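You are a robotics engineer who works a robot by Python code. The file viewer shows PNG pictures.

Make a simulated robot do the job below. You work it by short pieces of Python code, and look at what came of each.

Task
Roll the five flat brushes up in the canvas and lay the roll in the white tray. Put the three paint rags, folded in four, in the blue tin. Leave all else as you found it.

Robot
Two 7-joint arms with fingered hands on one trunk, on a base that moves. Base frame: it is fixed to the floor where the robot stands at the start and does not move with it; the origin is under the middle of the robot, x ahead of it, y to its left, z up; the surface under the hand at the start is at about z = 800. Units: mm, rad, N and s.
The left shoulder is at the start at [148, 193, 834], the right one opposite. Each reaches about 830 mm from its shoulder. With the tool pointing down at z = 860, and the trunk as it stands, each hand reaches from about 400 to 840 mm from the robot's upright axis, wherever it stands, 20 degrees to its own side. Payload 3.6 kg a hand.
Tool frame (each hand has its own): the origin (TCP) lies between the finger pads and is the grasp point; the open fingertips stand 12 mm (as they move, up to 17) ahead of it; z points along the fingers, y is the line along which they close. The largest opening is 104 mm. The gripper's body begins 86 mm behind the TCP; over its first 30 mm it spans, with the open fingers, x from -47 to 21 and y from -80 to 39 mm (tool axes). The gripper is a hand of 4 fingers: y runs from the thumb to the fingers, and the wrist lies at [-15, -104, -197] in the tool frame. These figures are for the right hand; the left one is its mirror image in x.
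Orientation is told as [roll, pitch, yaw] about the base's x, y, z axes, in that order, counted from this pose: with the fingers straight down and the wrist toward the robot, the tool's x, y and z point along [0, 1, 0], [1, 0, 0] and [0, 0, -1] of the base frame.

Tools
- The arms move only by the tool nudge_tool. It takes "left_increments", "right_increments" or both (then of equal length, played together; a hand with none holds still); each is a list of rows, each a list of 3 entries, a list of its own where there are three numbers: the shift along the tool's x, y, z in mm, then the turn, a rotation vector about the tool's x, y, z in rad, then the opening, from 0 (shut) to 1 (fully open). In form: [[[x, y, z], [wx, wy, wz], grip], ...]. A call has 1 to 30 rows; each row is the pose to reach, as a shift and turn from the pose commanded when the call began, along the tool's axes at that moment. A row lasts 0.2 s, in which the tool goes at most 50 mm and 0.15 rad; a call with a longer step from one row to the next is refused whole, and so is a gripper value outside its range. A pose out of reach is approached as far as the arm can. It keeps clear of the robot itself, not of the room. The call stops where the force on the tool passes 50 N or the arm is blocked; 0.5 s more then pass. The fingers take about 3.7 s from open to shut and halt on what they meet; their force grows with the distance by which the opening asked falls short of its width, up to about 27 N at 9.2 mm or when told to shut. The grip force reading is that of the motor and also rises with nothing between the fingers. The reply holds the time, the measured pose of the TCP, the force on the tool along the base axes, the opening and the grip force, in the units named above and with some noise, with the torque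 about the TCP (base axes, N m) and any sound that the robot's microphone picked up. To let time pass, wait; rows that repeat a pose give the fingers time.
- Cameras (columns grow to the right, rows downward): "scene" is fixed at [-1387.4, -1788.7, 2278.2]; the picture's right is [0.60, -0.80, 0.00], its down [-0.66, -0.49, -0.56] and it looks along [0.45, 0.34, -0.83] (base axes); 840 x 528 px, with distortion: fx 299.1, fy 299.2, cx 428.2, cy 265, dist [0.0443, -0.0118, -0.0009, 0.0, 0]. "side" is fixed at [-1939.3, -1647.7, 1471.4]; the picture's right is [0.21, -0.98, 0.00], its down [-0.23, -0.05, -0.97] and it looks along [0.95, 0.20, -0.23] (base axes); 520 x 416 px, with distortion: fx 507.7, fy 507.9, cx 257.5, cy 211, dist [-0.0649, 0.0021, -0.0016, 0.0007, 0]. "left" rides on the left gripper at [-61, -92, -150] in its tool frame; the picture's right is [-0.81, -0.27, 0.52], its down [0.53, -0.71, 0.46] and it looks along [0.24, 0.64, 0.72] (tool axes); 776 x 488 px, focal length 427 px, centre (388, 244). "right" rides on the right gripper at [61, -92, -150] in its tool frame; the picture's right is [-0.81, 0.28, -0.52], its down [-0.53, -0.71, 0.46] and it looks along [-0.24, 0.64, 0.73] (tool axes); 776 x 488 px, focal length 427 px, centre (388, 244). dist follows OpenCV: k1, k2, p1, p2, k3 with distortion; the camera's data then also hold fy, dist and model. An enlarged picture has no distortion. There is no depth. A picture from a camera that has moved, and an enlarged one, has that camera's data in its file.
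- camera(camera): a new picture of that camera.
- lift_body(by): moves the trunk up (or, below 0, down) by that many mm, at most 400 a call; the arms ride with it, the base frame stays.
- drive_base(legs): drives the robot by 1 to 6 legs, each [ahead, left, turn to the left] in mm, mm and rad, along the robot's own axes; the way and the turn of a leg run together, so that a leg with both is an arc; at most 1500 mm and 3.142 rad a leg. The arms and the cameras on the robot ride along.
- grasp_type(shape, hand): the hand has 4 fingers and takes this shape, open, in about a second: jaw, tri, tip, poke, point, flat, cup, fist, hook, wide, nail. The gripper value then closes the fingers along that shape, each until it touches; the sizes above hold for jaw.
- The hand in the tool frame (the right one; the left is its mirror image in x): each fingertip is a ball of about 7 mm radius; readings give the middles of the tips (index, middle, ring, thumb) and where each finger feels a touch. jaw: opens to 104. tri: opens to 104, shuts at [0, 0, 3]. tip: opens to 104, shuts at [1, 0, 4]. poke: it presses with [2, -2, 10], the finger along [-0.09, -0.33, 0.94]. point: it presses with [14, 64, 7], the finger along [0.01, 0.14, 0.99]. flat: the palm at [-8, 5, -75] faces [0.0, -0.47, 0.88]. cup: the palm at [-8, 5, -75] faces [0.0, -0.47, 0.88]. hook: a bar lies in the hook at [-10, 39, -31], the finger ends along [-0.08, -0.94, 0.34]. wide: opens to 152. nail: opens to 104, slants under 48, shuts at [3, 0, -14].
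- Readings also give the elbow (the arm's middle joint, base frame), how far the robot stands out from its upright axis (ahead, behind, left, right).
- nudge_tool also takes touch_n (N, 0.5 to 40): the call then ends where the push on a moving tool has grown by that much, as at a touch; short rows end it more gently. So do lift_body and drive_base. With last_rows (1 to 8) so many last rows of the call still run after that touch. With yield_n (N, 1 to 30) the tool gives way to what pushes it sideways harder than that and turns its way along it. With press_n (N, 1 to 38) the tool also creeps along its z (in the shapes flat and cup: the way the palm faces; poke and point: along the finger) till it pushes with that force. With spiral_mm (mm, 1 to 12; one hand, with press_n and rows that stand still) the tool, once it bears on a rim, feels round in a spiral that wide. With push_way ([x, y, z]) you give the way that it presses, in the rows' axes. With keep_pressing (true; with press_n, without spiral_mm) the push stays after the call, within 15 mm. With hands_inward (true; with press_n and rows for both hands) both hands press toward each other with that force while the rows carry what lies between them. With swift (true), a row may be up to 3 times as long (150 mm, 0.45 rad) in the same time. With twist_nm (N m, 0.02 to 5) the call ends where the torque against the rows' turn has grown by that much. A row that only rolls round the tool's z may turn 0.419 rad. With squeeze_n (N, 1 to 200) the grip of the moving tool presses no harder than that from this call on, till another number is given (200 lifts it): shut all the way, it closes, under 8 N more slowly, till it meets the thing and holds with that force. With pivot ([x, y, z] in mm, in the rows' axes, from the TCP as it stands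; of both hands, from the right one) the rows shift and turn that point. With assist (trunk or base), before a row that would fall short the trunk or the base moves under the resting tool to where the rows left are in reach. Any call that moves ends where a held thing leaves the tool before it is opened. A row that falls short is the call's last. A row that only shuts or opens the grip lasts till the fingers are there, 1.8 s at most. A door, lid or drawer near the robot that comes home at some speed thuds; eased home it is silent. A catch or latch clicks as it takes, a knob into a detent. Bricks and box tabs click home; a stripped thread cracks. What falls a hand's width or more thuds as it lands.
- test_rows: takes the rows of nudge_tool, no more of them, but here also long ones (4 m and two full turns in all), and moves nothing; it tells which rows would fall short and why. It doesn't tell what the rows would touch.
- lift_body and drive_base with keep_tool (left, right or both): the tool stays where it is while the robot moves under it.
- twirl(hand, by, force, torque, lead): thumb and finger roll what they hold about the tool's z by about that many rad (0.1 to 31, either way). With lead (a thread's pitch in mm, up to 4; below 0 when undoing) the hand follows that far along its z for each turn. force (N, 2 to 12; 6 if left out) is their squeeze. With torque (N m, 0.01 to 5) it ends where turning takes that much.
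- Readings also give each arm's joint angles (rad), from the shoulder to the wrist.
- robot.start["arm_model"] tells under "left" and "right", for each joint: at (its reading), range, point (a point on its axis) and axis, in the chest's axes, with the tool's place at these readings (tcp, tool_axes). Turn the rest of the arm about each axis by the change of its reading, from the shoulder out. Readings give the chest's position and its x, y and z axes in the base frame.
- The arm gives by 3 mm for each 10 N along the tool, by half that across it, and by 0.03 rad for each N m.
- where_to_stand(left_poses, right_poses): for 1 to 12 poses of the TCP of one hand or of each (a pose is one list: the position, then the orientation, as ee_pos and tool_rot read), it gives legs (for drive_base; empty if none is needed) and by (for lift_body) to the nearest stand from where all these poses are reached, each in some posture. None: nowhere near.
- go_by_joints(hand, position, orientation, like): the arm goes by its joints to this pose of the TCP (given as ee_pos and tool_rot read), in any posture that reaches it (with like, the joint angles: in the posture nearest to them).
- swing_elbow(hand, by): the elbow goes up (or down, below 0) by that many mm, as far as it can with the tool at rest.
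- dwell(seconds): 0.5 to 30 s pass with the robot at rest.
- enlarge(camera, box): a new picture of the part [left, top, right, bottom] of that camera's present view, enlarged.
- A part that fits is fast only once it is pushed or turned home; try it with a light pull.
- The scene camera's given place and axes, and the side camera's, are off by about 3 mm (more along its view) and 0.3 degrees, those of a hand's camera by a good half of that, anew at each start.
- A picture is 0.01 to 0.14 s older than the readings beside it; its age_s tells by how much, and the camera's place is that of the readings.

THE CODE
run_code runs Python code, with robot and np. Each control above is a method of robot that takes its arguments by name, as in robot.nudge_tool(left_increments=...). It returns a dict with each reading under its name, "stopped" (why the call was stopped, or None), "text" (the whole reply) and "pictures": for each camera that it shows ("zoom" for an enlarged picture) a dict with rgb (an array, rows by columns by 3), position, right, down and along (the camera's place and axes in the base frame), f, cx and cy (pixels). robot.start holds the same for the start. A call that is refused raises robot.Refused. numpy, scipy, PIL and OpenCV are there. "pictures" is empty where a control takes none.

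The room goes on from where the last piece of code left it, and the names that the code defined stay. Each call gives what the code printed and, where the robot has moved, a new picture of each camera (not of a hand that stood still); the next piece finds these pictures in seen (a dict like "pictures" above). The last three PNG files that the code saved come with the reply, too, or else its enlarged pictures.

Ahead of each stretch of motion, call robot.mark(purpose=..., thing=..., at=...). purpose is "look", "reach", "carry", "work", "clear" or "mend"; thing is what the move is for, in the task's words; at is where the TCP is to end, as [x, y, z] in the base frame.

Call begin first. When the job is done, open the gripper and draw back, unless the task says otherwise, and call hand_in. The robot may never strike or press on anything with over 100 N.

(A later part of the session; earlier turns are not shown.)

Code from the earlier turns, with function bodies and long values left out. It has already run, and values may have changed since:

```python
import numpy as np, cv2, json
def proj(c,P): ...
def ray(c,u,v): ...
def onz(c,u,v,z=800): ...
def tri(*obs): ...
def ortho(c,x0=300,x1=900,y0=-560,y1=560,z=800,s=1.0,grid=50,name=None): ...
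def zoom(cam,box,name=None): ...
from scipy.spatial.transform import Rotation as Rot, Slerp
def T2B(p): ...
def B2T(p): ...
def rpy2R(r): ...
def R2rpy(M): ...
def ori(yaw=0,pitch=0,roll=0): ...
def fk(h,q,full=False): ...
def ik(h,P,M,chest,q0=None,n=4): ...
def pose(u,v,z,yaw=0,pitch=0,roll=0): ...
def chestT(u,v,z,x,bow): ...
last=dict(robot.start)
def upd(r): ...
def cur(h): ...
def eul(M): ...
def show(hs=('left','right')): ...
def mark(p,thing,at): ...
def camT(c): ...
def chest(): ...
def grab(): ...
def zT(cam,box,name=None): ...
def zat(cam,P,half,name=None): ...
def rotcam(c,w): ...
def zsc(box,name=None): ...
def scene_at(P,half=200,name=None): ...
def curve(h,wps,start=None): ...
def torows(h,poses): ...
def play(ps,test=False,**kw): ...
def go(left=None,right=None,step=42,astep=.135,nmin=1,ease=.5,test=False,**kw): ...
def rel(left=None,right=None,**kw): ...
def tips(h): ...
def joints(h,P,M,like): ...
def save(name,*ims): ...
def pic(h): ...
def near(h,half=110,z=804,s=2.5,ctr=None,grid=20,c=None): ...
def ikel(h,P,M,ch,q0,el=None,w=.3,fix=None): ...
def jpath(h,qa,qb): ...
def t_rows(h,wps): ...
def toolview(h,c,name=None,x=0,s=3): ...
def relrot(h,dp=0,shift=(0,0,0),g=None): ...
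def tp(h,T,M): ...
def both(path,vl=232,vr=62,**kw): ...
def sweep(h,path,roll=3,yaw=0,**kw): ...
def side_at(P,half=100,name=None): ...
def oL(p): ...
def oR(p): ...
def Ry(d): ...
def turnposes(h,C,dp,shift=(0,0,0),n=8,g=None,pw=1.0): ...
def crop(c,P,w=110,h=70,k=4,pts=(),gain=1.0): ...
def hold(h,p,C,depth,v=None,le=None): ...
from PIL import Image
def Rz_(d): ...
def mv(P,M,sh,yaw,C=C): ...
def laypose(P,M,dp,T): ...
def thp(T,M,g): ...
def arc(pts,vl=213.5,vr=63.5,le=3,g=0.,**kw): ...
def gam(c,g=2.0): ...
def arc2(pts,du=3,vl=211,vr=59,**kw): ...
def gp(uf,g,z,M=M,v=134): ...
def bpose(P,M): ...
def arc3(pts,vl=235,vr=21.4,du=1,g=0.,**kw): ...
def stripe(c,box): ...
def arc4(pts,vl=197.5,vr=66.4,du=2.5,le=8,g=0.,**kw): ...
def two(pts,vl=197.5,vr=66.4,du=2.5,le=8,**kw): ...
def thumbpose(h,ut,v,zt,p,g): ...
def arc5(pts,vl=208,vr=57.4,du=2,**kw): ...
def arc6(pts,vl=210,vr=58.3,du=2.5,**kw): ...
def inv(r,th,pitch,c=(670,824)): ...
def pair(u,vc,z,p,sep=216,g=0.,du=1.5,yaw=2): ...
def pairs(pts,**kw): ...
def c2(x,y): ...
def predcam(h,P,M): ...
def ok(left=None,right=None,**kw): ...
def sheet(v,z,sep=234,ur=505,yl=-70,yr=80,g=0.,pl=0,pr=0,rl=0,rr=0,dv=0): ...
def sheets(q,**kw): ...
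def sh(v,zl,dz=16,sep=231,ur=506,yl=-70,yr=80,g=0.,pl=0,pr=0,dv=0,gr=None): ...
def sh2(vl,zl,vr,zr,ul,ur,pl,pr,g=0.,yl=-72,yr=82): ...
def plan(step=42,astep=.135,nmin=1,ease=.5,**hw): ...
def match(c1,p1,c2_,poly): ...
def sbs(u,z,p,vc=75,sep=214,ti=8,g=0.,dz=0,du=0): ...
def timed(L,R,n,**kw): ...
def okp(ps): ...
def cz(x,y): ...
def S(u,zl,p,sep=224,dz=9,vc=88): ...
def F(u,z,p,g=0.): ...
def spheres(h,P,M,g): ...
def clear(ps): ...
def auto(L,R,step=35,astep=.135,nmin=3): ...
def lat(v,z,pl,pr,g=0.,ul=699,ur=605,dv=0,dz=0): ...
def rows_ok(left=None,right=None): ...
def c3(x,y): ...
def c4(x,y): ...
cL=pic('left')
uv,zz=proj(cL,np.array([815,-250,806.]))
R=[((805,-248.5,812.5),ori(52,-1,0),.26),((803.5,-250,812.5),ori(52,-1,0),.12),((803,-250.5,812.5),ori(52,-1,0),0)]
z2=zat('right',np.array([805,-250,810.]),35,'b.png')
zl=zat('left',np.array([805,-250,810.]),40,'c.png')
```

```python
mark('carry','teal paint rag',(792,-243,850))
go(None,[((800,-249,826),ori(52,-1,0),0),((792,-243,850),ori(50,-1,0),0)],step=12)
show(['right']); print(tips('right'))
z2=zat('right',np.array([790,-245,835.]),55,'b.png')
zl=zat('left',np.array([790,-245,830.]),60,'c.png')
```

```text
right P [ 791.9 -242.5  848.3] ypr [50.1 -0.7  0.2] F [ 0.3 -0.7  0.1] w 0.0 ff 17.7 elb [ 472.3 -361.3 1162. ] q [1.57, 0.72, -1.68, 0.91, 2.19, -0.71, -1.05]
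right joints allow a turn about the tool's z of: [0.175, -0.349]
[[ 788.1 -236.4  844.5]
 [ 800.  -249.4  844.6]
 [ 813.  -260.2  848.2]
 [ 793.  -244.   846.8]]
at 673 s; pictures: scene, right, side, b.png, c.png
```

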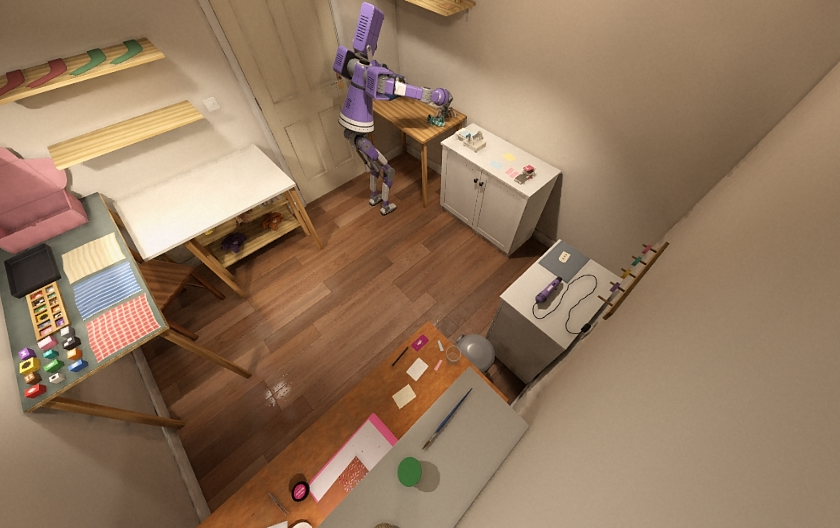

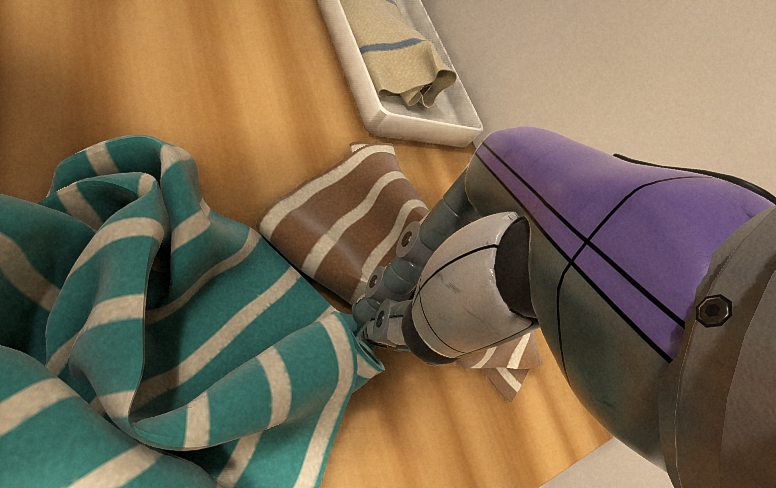

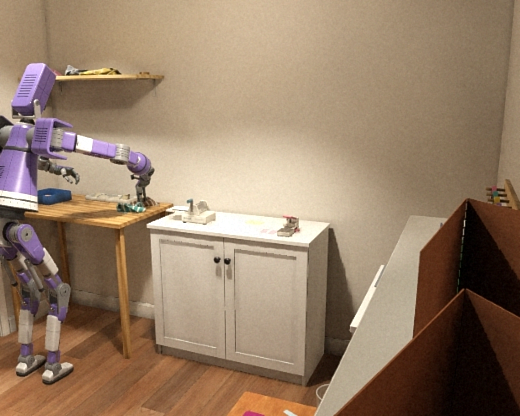

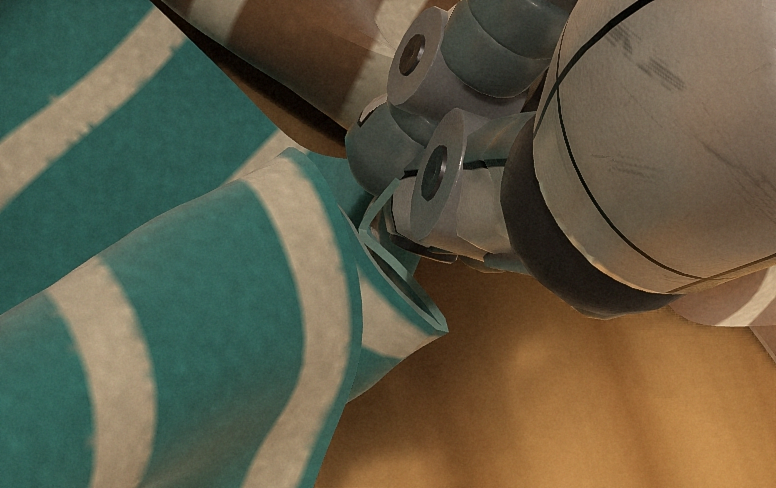

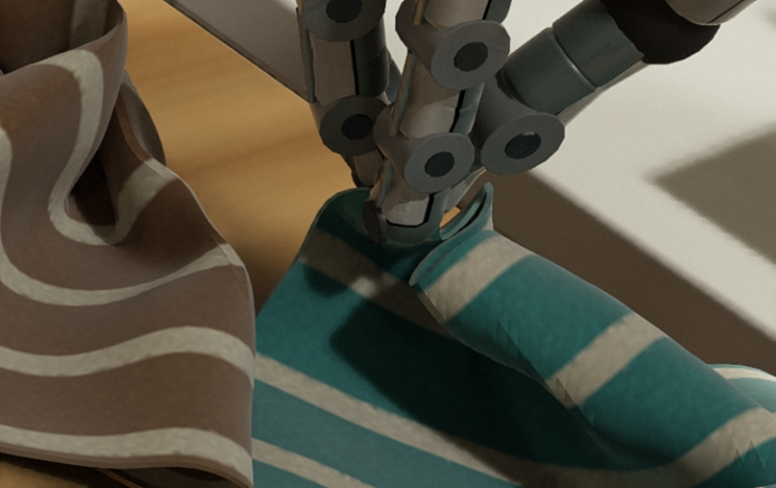

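```python
R=[((765,-232,930),ori(44,0,0),0),((715,-190,1050),ori(32,0,0),0),((675,-115,1145),ori(20,0,0),0),((660,-50,1176),ori(15,0,0),0)]
if ok(None,R,step=30):
    mark('carry','teal paint rag',R[-1][0])
    go(None,R,step=30)
show(['right'])
cL=pic('left'); Image.fromarray(cL['rgb']).resize((1164,732)).save('a.png')
side_at(np.array([660,-50,1000.]),260,'b.png'); scene_at(np.array([660,-50,1000.]),260,'c.png')
```

```text
right P [ 659.3  -49.7 1175.5] ypr [14.9 -0.2 -0.2] F [ 0.4 -0.  -0.2] w 0.0 ff 18.1 elb [ 444.6 -354.1 1399. ] q [2.57, 0.69, -1.92, 2.05, 1.46, -1.11, 1.16]
right joints allow a turn about the tool's z of: [2.618, -3.316]
at 681 s; pictures: scene, right, side, a.png, b.png, c.png
```

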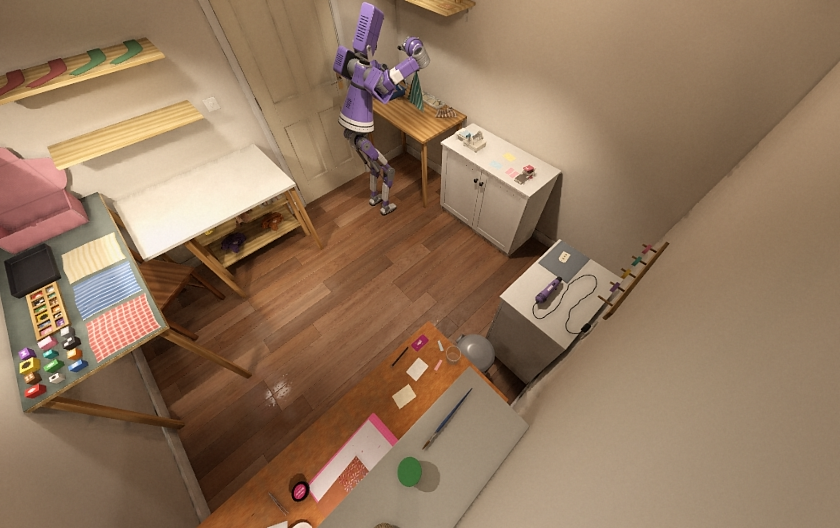

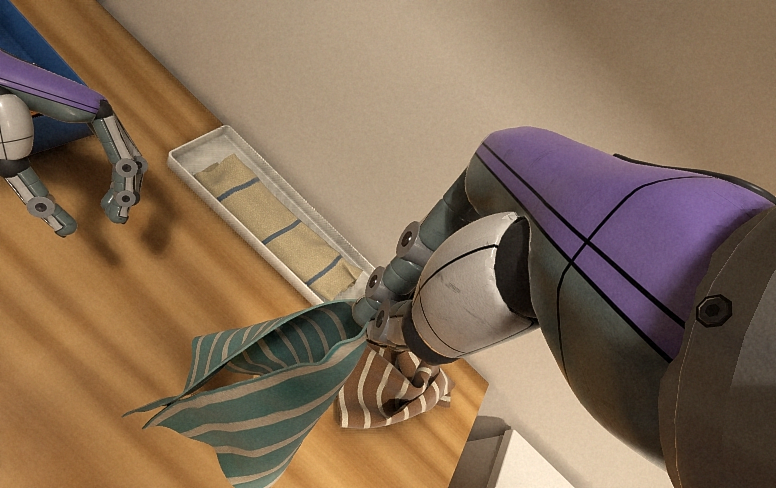

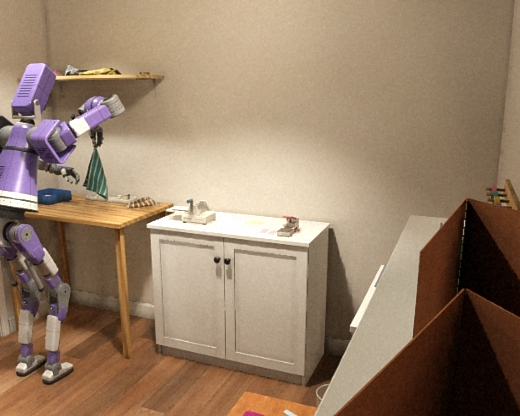

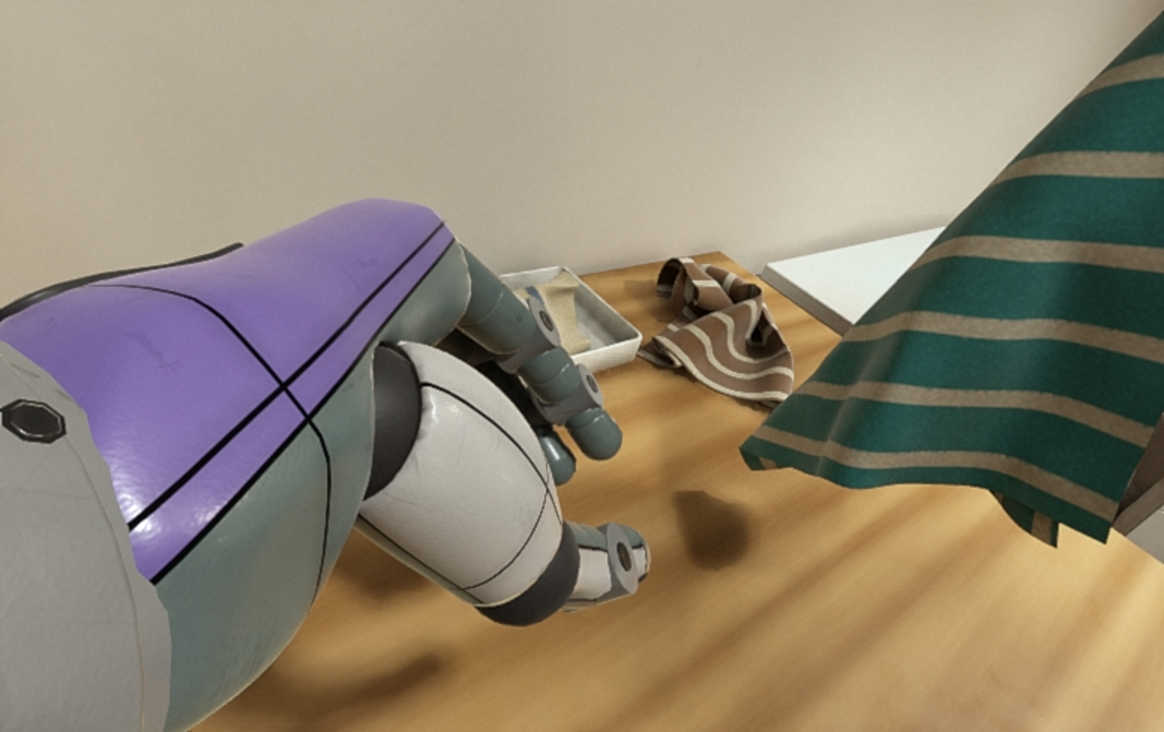

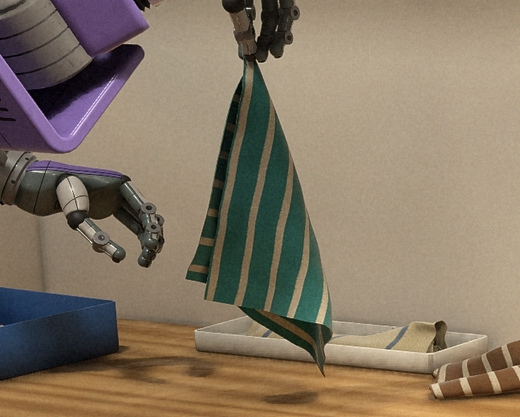

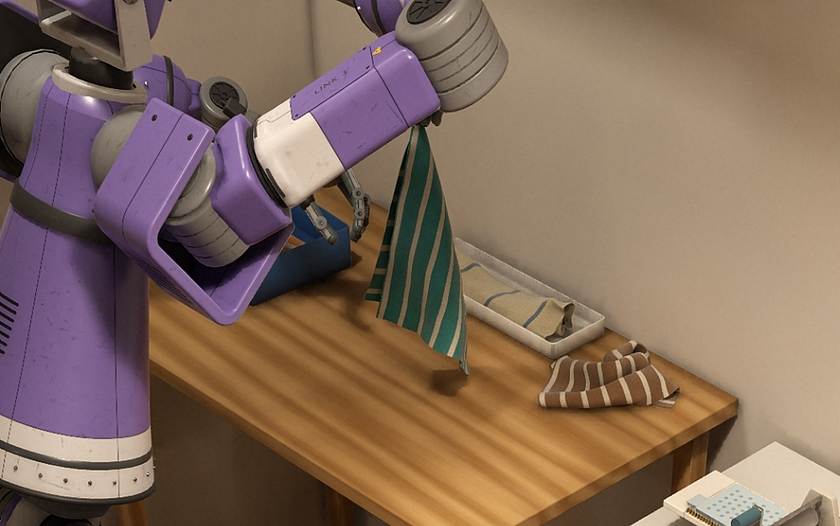

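```python
cR=pic('right')
zp=zT('right',[270,270,430,370],'a.png')
zr=zT('right',[100,290,380,466],'b.png')
zs=side_at(np.array([655,-50,1140.]),70,'c.png')
print(tri((cR,122,416),(cL,1107/1.5,541/1.5)))
print(tri((cR,143,428),(cL,1057/1.5,546/1.5)))
print(tips('right'))
```

```text
(array([596.1,  13.3, 967.6]), [np.float64(6.853159057379093), np.float64(6.853159057378869)])
(array([602.3,  -1.9, 946.9]), [np.float64(6.493225901923508), np.float64(6.493225901923538)])
[[ 659.7  -42.4 1171.7]
 [ 662.   -59.9 1171.8]
 [ 666.3  -76.3 1175.6]
 [ 659.4  -51.5 1174. ]]
at 684 s; pictures: a.png, b.png, c.png
```

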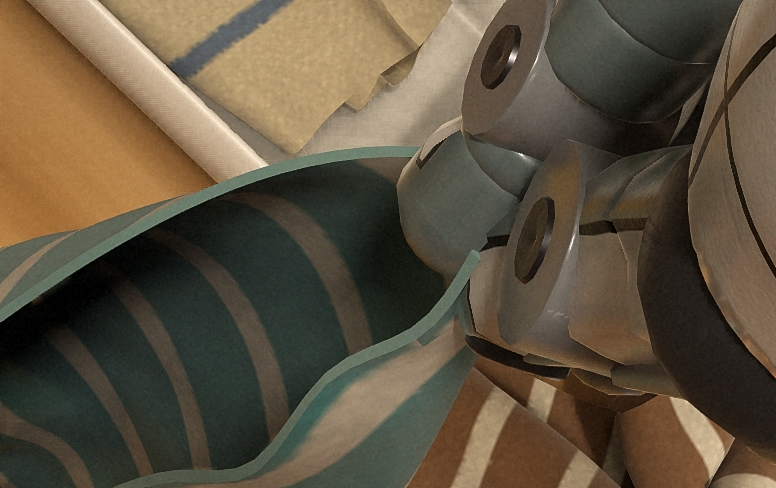

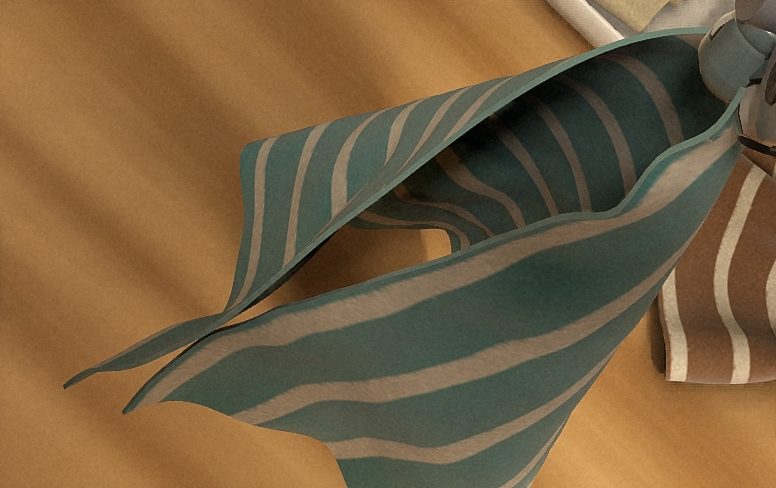

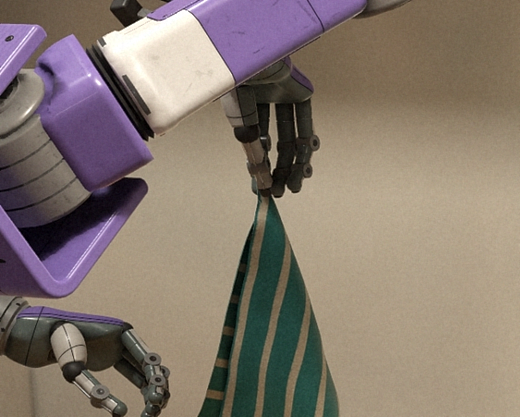

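```python
zr=zT('right',[105,340,275,447],'a.png')
zl=zT('left',[560,255,776,391],'b.png')
zs=side_at(np.array([620,0,960.]),70,'c.png')
```

```text
at 684 s; pictures: a.png, b.png, c.png
```

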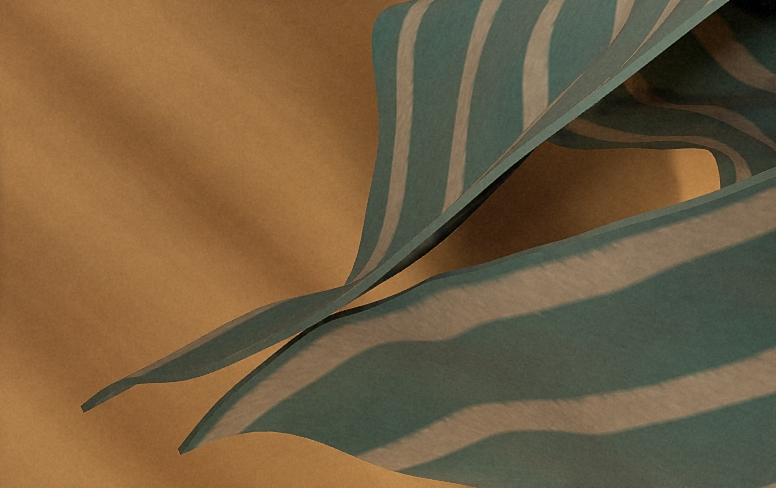

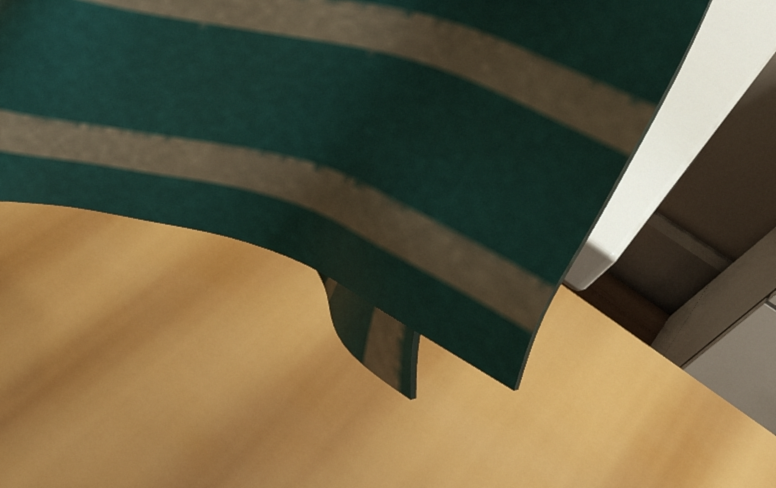

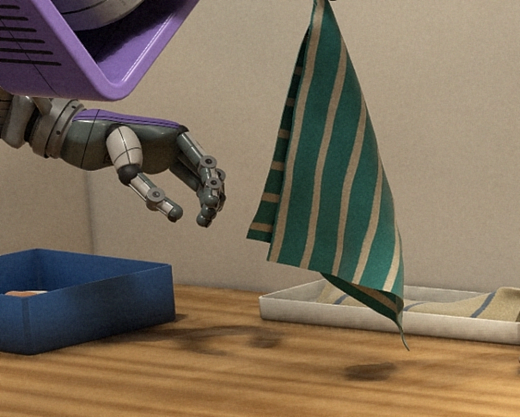

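```python
E2=tri((zr,83,410),(zl,516,389)); E1=tri((zr,180,453),(zl,413,398)); print(E2,E1)
print(tri((zr,83,410),(zl,516,389),(zs,246,237)),tri((zr,180,453),(zl,413,398),(zs,266,260)))
print('E2 side edge',[match(zl,p,zr,[(83,410),(130,383),(190,380),(300,332),(450,210),(720,0)]) for p in [(533,333),(558,285),(630,155),(705,0)]])
print('E2 bottom',[match(zl,p,zr,[(83,408),(130,377),(270,304),(346,285),(362,240),(374,130),(373,25)]) for p in [(420,335),(318,270),(200,230),(0,202)]])
print('E1 bottom',[match(zl,p,zr,[(180,453),(260,431),(320,445),(385,468),(470,487)]) for p in [(365,368),(335,335),(320,280)]])
print('E1 side',[match(zl,p,zr,[(180,453),(215,400),(300,335),(440,280)]) for p in [(418,340)]])
```

```text
(array([598.4,   6. , 949.9]), [np.float64(1.3983540310538816), np.float64(1.3983540310539229)]) (array([605.4,  -9. , 929. ]), [np.float64(1.2980017324090243), np.float64(1.2980017324089501)])
(array([598.5,   5.9, 950.3]), [np.float64(1.187664873062874), np.float64(1.6507001024717167), np.float64(0.5810587223816936)]) (array([605.5,  -9.1, 929. ]), [np.float64(1.1985552156506083), np.float64(1.4063381983113554), np.float64(0.27434324453997144)])
E2 side edge [(array([600.6,   4.8, 958. ]), np.float64(0.0)), (array([602.7,   3.5, 965.7]), np.float64(0.0)), (array([608. ,  -4.2, 984.4]), np.float64(0.1)), (array([ 614.7,   -9.6, 1006.3]), np.float64(0.1))]
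E2 bottom [(array([609.9,   3.9, 945.9]), np.float64(0.0)), (array([626. ,  -1.3, 941.1]), np.float64(0.0)), (array([643.6,  -7.3, 929.7]), np.float64(0.0)), (array([668.9,  12.5, 920.5]), np.float64(0.1))]
E1 bottom [(array([611.6, -12.3, 925.5]), np.float64(0.1)), (array([618.1, -18. , 923.6]), np.float64(0.0)), (array([626. , -36.4, 919.7]), np.float64(0.0))]
E1 side [(array([609.3,  -8.3, 938.1]), np.float64(0.1))]
at 684 s; pictures: none, as the robot has not moved
```

```python
def rotz(P,c,a): 
    return np.array(c)+Rot.from_euler('z',a,degrees=True).apply(np.array(P)-np.array(c))
apex=cur('right')[0]
for ax,yw in [((660,-70,1176),-38),((660,-100,1176),-38),((675,-100,1176),-38)]:
    e1=rotz((605.5,-9,929),apex,yw-15)-apex+ax
    print(ax,'right',ok(None,[(ax,ori(yw,0,0),0)]),e1.round())
    for yl,ln in [(5,-75),(5,-65),(-10,-75),(-10,-85)]:
        L=[(e1+[0,70,15],ori(yl,0,ln),.18),(e1+[0,-10,4],ori(yl,0,ln),.18)]
        print('  ',yl,ln,ok(L,None))
```

```text
(660, -70, 1176) right True [660.  -3. 930.]
   5 -75 True
   5 -65 True
   -10 -75 True
   -10 -85 True
(660, -100, 1176) right True [660. -33. 930.]
   5 -75 True
   5 -65 True
   -10 -75 True
   -10 -85 True
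(675, -100, 1176) right True [675. -33. 930.]
   5 -75 True
   5 -65 True
   -10 -75 True
   -10 -85 True
at 684 s; pictures: scene, side
```

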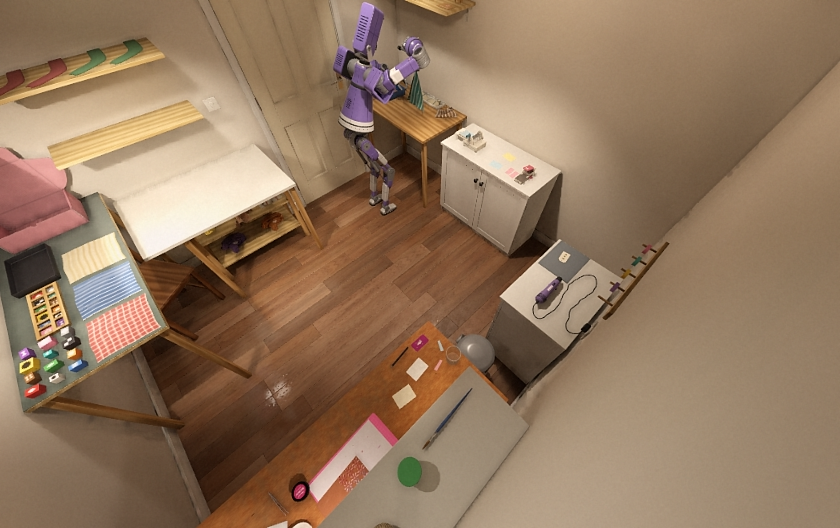

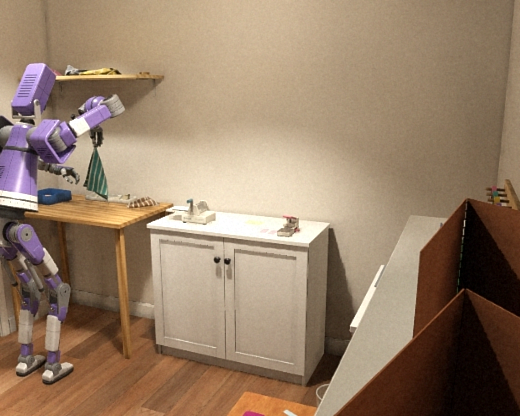

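```python
ax=np.array((660,-60,1176.)); yw=-42
e1=rotz((605.5,-9,929),apex,yw-15)-apex+ax; print(e1)
L=[((678,115,950),ori(-10,-3,-64),.18),(e1+[-4,58,16],ori(0,0,-76),.18)]
R=[((660,-55,1176),ori(-13,0,0),0),(ax,ori(yw,0,0),0)]
ps=auto(L,R,step=20,astep=.08)
print(len(ps['left']),okp(ps),clear(ps))
mark('reach','teal paint rag',L[-1][0]); play(ps)
show()
```

```text
[664.8   7.3 929.5]
16 True [262. 262. 262. 261. 260. 259. 256. 254. 252. 249. 247. 245. 242. 240. 239. 237.]
left P [661.   65.  945.6] ypr [  0.1  -0.2 -76.3] F [ 0.8 -0.4 -1.3] w 18.9 ff 0.1 elb [ 333.5  429.6 1053. ] q [0.75, 0.86, -0.92, 1.77, 2.46, -0.18, -0.22]
right P [ 659.8  -59.8 1175.6] ypr [-41.8   0.2   0. ] F [ 0.3 -0.1  0. ] w 0.0 ff 18.3 elb [ 467.7 -263.5 1438. ] q [2.63, 0.36, -2.0, 1.88, 1.62, -1.59, 2.09]
left joints allow a turn about the tool's z of: [2.094, -3.316] | right joints allow a turn about the tool's z of: [1.571, -4.363]
at 688 s; pictures: scene, right, left, side
```

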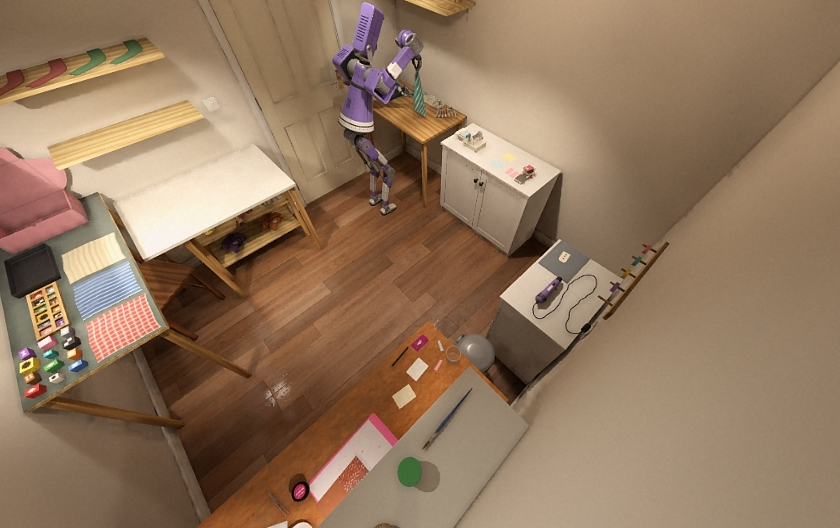

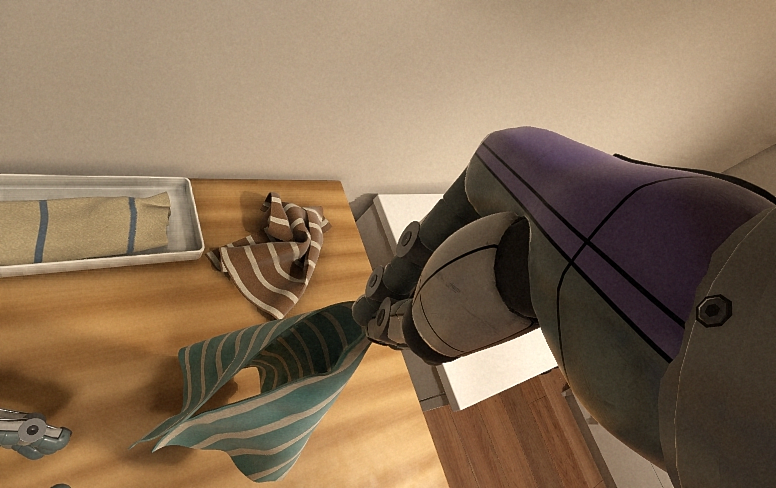

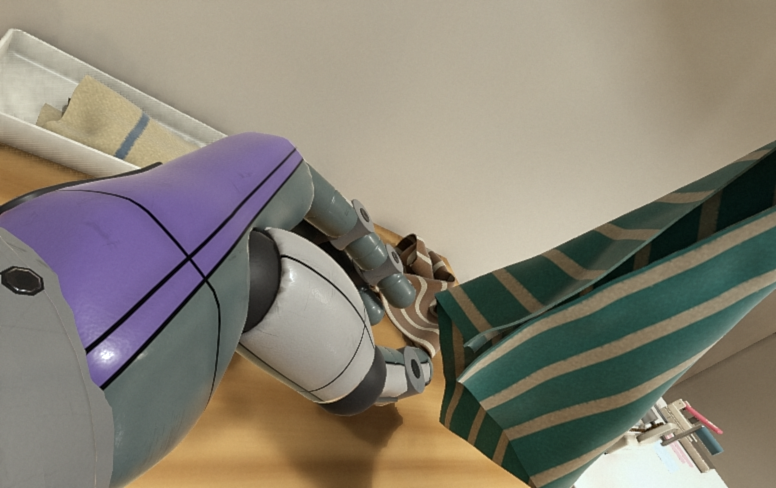

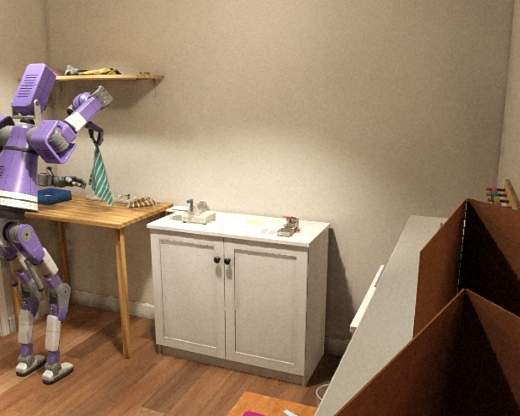

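```python
zl=zat('left',e1+[0,-10,12],55,'a.png')
zr=zat('right',e1+[0,-10,12],75,'b.png')
zs=side_at(e1+[0,0,30],70,'c.png')
```

```text
at 688 s; pictures: a.png, b.png, c.png
```

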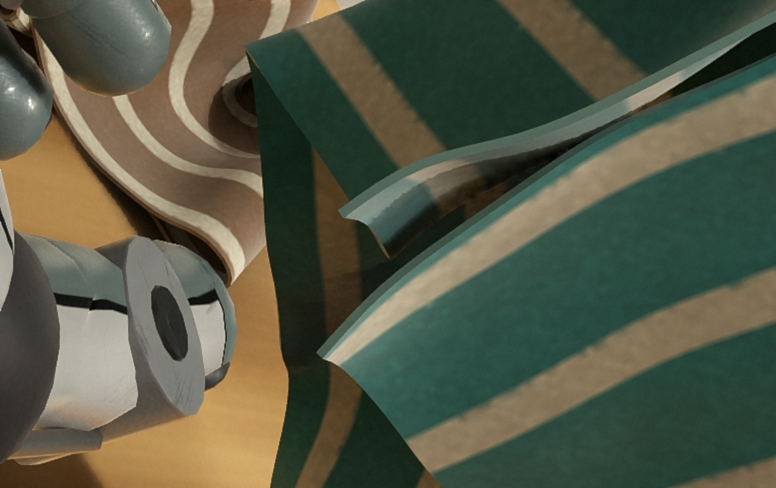

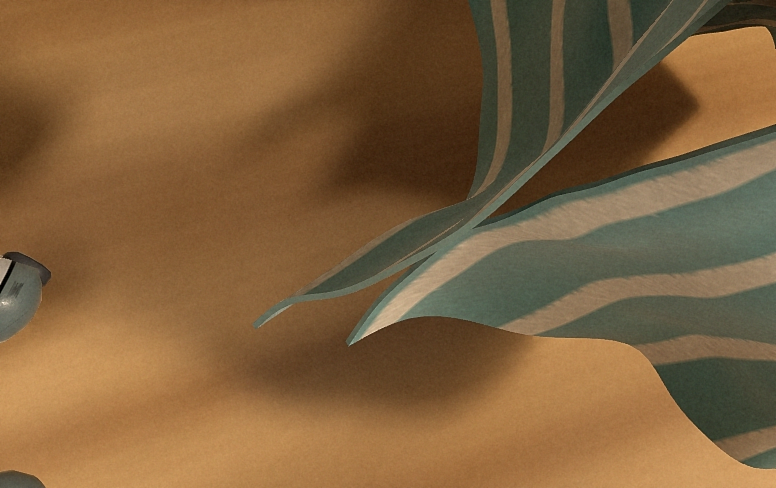

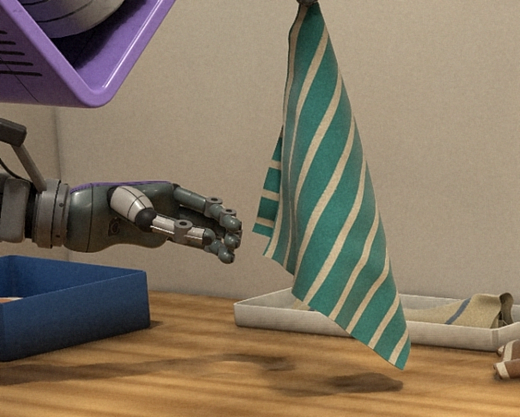

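```python
E1=tri((zr,350,343),(zl,320,355),(zs,262,254)); E2=tri((zr,257,326),(zl,342,213),(zs,252,231)); print(E1,E2)
print('E1 side',[match(zl,p,zr,[(350,343),(385,295),(435,255),(480,228),(600,185)]) for p in [(370,298),(430,252),(560,160)]])
print('E1 bottom',[match(zl,p,zr,[(350,343),(410,318),(450,317),(530,335),(620,341),(660,378)]) for p in [(360,385),(400,436),(440,486)]])
print('E2 bottom',[match(zl,p,zr,[(257,326),(300,294),(410,220),(470,198),(482,130),(480,30)]) for p in [(365,222),(388,258),(320,160),(248,48)]])
print(tips('left'))
```

```text
(array([654.1,   5.8, 930.2]), [np.float64(1.9058088006998748), np.float64(1.1615857680312702), np.float64(1.4855543883864353)]) (array([661. ,  21.4, 950. ]), [np.float64(1.5985126690600793), np.float64(0.7751098728964554), np.float64(1.3053825867390059)])
E1 side [(array([669.6, -23.2, 924.3]), np.float64(0.0)), (array([667.7, -17.8, 939.6]), np.float64(0.0)), (array([664.2,  -9.9, 967.3]), np.float64(0.0))]
E1 bottom [(array([654.9, -13.2, 922.2]), np.float64(0.0)), (array([649.4, -23.5, 919.3]), np.float64(0.0)), (array([644. , -35. , 915.9]), np.float64(0.1))]
E2 bottom [(array([674.3, -11.1, 935.3]), np.float64(0.0)), (array([673.9, -20.9, 931. ]), np.float64(1.6)), (array([696.1, -26.8, 924.5]), np.float64(0.1)), (array([715.5, -26.3, 922.1]), np.float64(5.8))]
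[[676.8  59.9 950.4]
 [677.9  64.2 934.3]
 [679.6  71.9 918.7]
 [642.9  61.6 944.8]]
at 688 s; pictures: none, as the robot has not moved
```

```python
L=[((656,36,932),ori(0,0,-78),.17),((653.5,14,930.5),ori(0,0,-78),.16),((653,-3,931.5),ori(0,0,-78),.16)]
mark('reach','teal paint rag',L[-1][0]); go(L,None,step=12)
show(['left']); print(tips('left'))
zl=zat('left',np.array([658,0,938.]),40,'a.png')
zr=zat('right',np.array([658,0,938.]),55,'b.png')
zs=side_at(np.array([658,0,938.]),60,'c.png')
```

```text
left P [652.4  -3.2 931.3] ypr [ -0.   -0.1 -77.9] F [ 0.4 -0.4 -1.4] w 16.1 ff 0.1 elb [ 351.1  394.2 1028. ] q [0.78, 0.72, -1.03, 1.75, 2.39, -0.04, -0.21]
left joints allow a turn about the tool's z of: [2.094, -3.491]
[[666.6  -8.7 936. ]
 [668.2  -5.4 919.7]
 [668.4   2.4 903.9]
 [636.5  -5.9 930.6]]
at 690 s; pictures: scene, left, side, a.png, b.png, c.png
```

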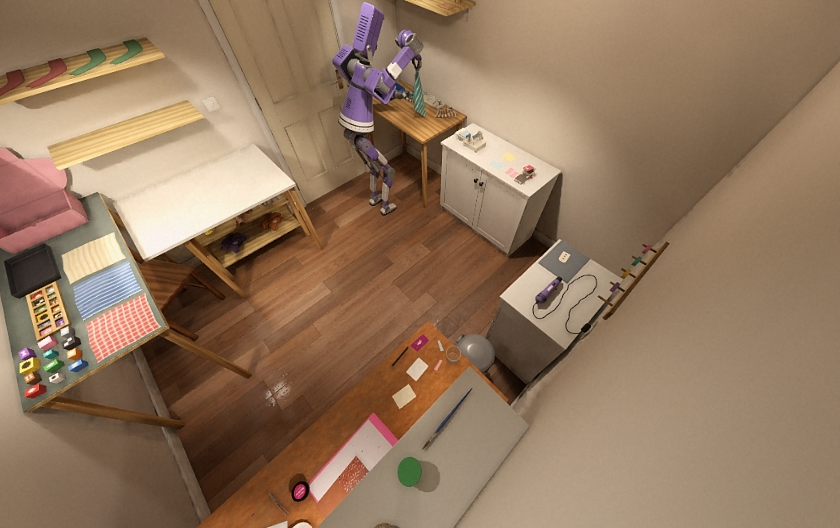

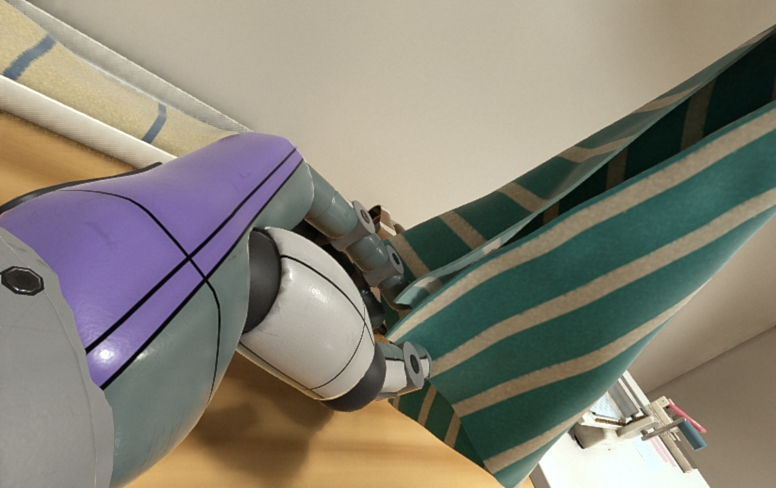

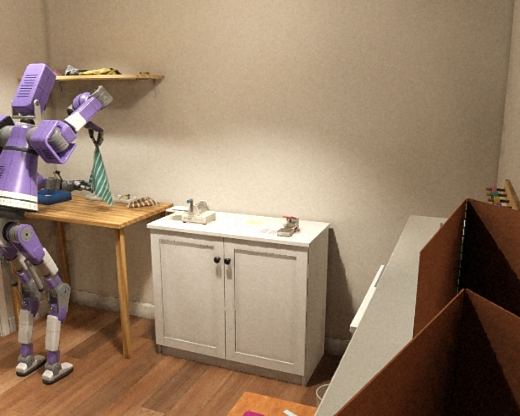

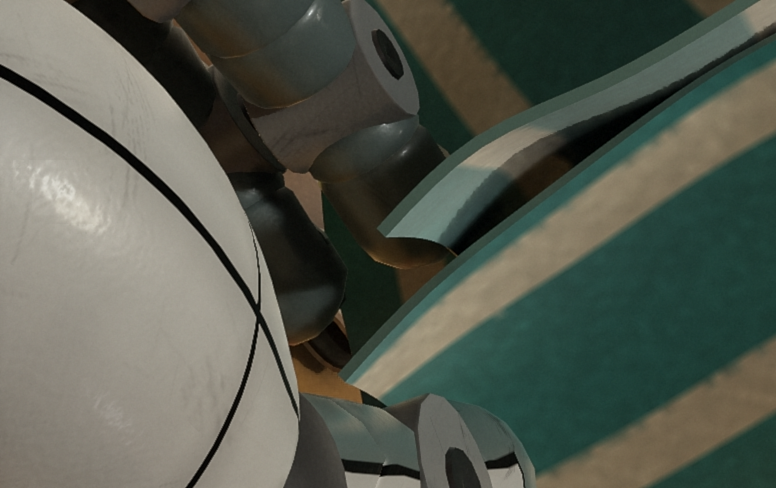

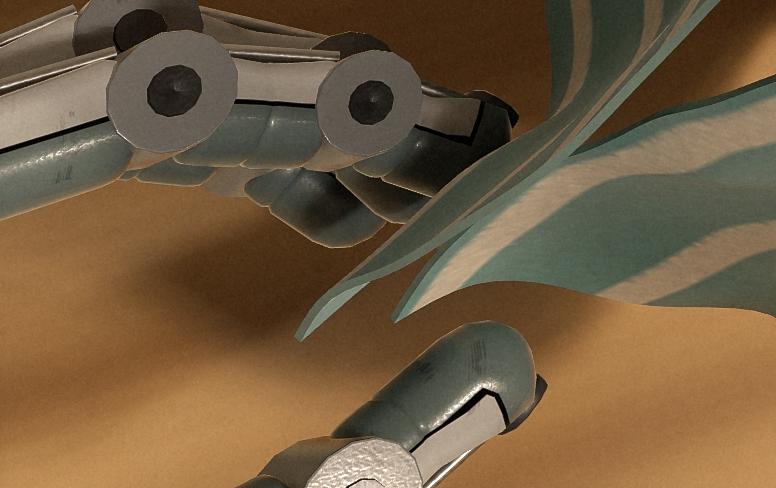

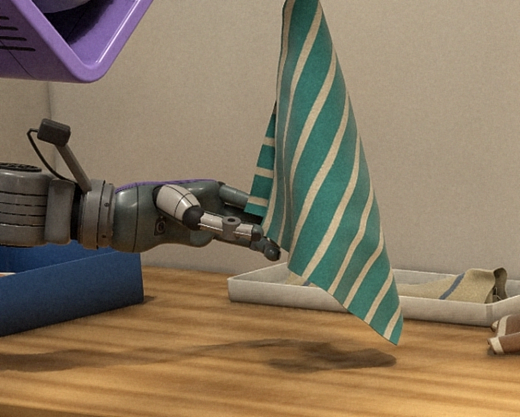

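```python
mark('reach','teal paint rag',(655,-4,932.5))
rel(left=[((1,-.3,.5),.11),((2,-.6,1),.05),((2.5,-.8,1.2),0),((2.5,-.8,1.2),0)],squeeze_n=18)
show(['left']); print(tips('left'))
zl=zat('left',np.array([658,0,938.]),40,'a.png')
zr=zat('right',np.array([658,0,938.]),55,'b.png')
```

```text
left P [654.9  -4.  932.7] ypr [  0.   -0.2 -77.8] F [ 0.9 -0.3 -0.9] w 5.2 ff 17.5 elb [ 354.2  393.8 1029. ] q [0.8, 0.72, -1.04, 1.75, 2.39, -0.04, -0.2]
left joints allow a turn about the tool's z of: [1.92, -3.316]
[[663.7  -8.2 939.8]
 [659.5  -4.2 922.5]
 [661.3   1.  905.7]
 [654.   -3.1 933.5]]
at 693 s; pictures: scene, left, side, a.png, b.png
```

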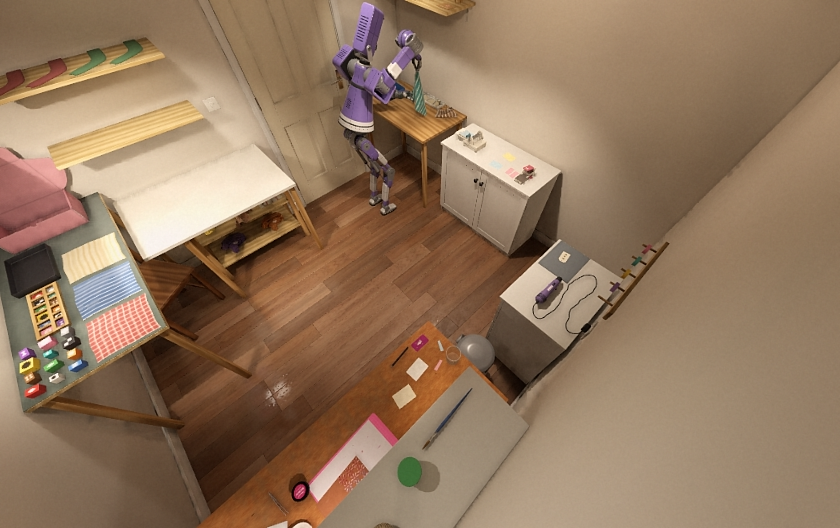

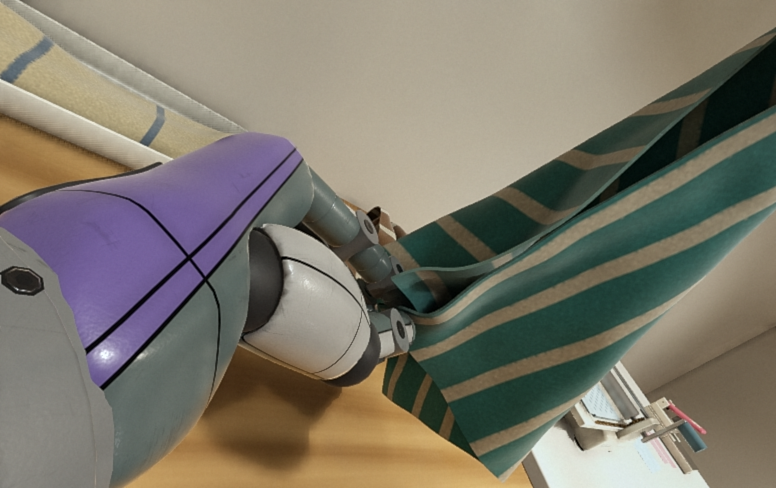

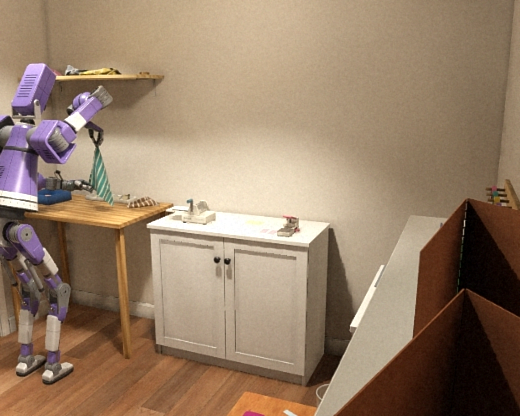

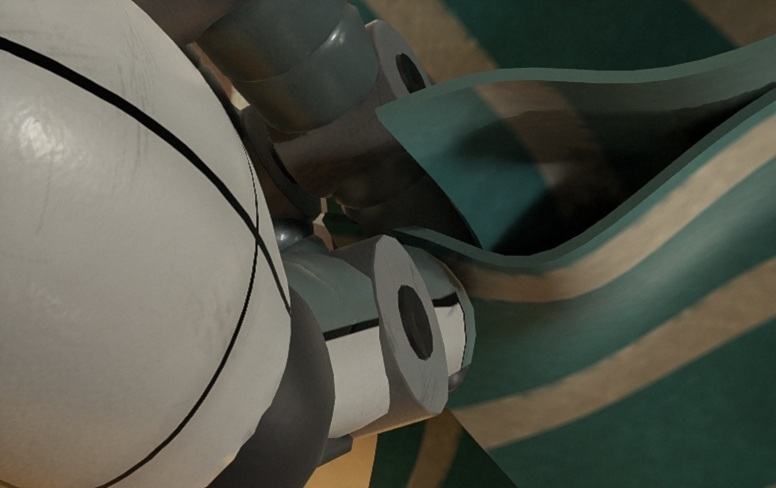

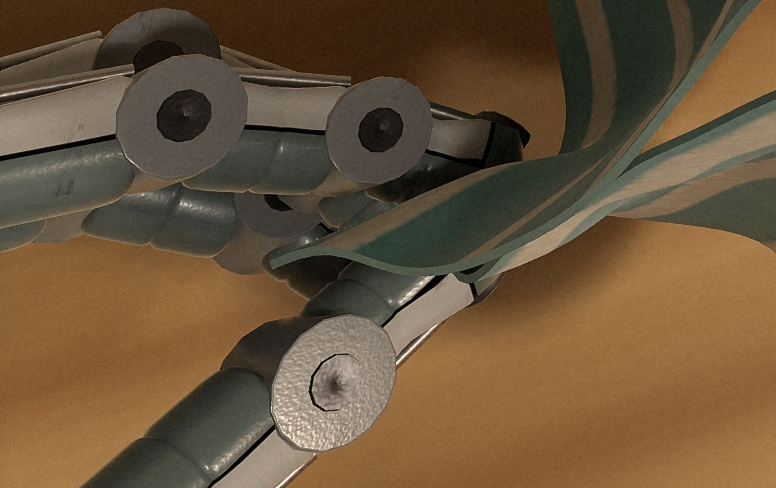

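```python
a,b=sbs(640,1095,8,vc=86,sep=218)
L=[((635,40,952),ori(-3,1,-64),0),((625,110,1010),ori(-6,3,-42),0),((632,170,1068),ori(-8,6,-18),0),a]
R=[((660,-60,1172),ori(-38,1,0),0),((655,-50,1160),ori(-26,3,0),0),((648,-35,1130),ori(-9,6,0),0),b]
ps=auto(L,R,step=22,astep=.09)
print(len(ps['left']),okp(ps),clear(ps).min(),np.round([np.linalg.norm(p[0]-q[0]) for p,q in zip(ps['left'],ps['right'])]))
```

```text
25 True 65.0 [250. 250. 250. 249. 247. 245. 243. 241. 237. 232. 227. 223. 220. 217. 215. 215. 215. 215. 215. 216. 217. 218. 218. 218. 218.]
at 693 s; pictures: scene, side
```

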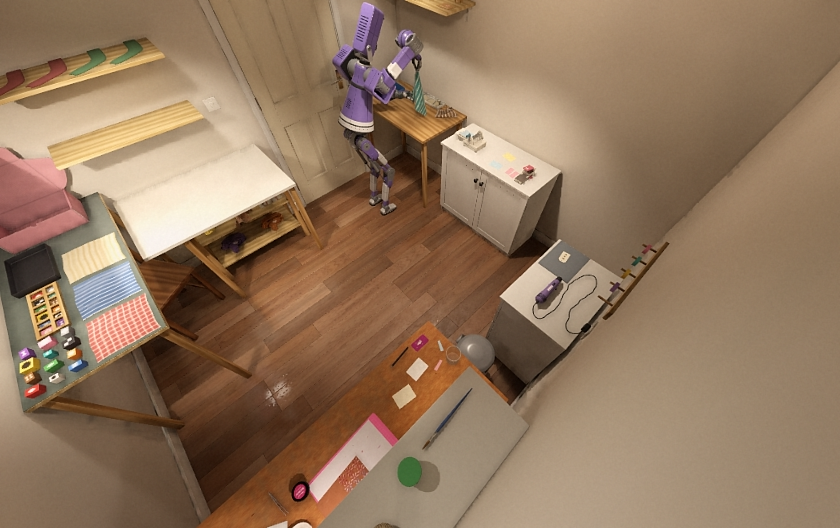

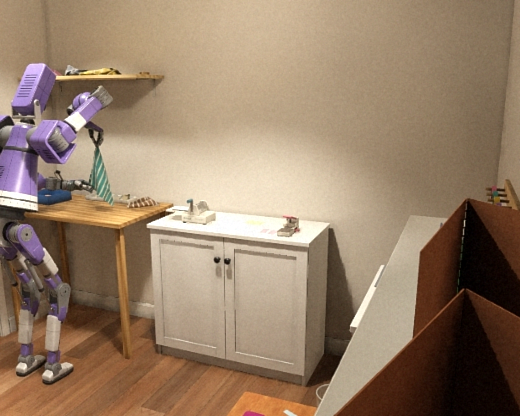

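```python
L[0]=((636,36,960),ori(-3,1,-64),0); R[0]=((660,-60,1169),ori(-38,1,0),0)
ps=auto(L,R,step=22,astep=.09)
print(np.round([np.linalg.norm(p[0]-q[0]) for p,q in zip(ps['left'],ps['right'])]))
mark('work','teal paint rag',b[0]); play(ps)
show()
side_at(np.array([640,86,980.]),220,'a.png'); scene_at(np.array([640,86,980.]),260,'b.png')
```

```text
[248. 246. 244. 241. 238. 235. 232. 229. 227. 225. 223. 222. 220. 218. 216. 215. 215. 215. 215. 216. 217. 218. 218. 218. 218.]
left P [ 641.4  195.1 1094.3] ypr [-7.9  8.3 -0.2] F [ 0.5 -0.5 -0.2] w 0.8 ff 18.0 elb [ 426.3  444.5 1189. ] q [1.52, 0.93, -0.9, 2.13, 1.15, -1.67, 0.87]
right P [ 640.4  -23.8 1094.4] ypr [8.  7.7 0. ] F [0.1 0.  0. ] w 0.0 ff 17.5 elb [ 482.3 -315.8 1381. ] q [2.44, 0.54, -1.99, 2.05, 1.39, -1.14, 1.42]
left joints allow a turn about the tool's z of: [3.491, -2.618] | right joints allow a turn about the tool's z of: [2.443, -3.491]
at 702 s; pictures: scene, right, left, side, a.png, b.png
```

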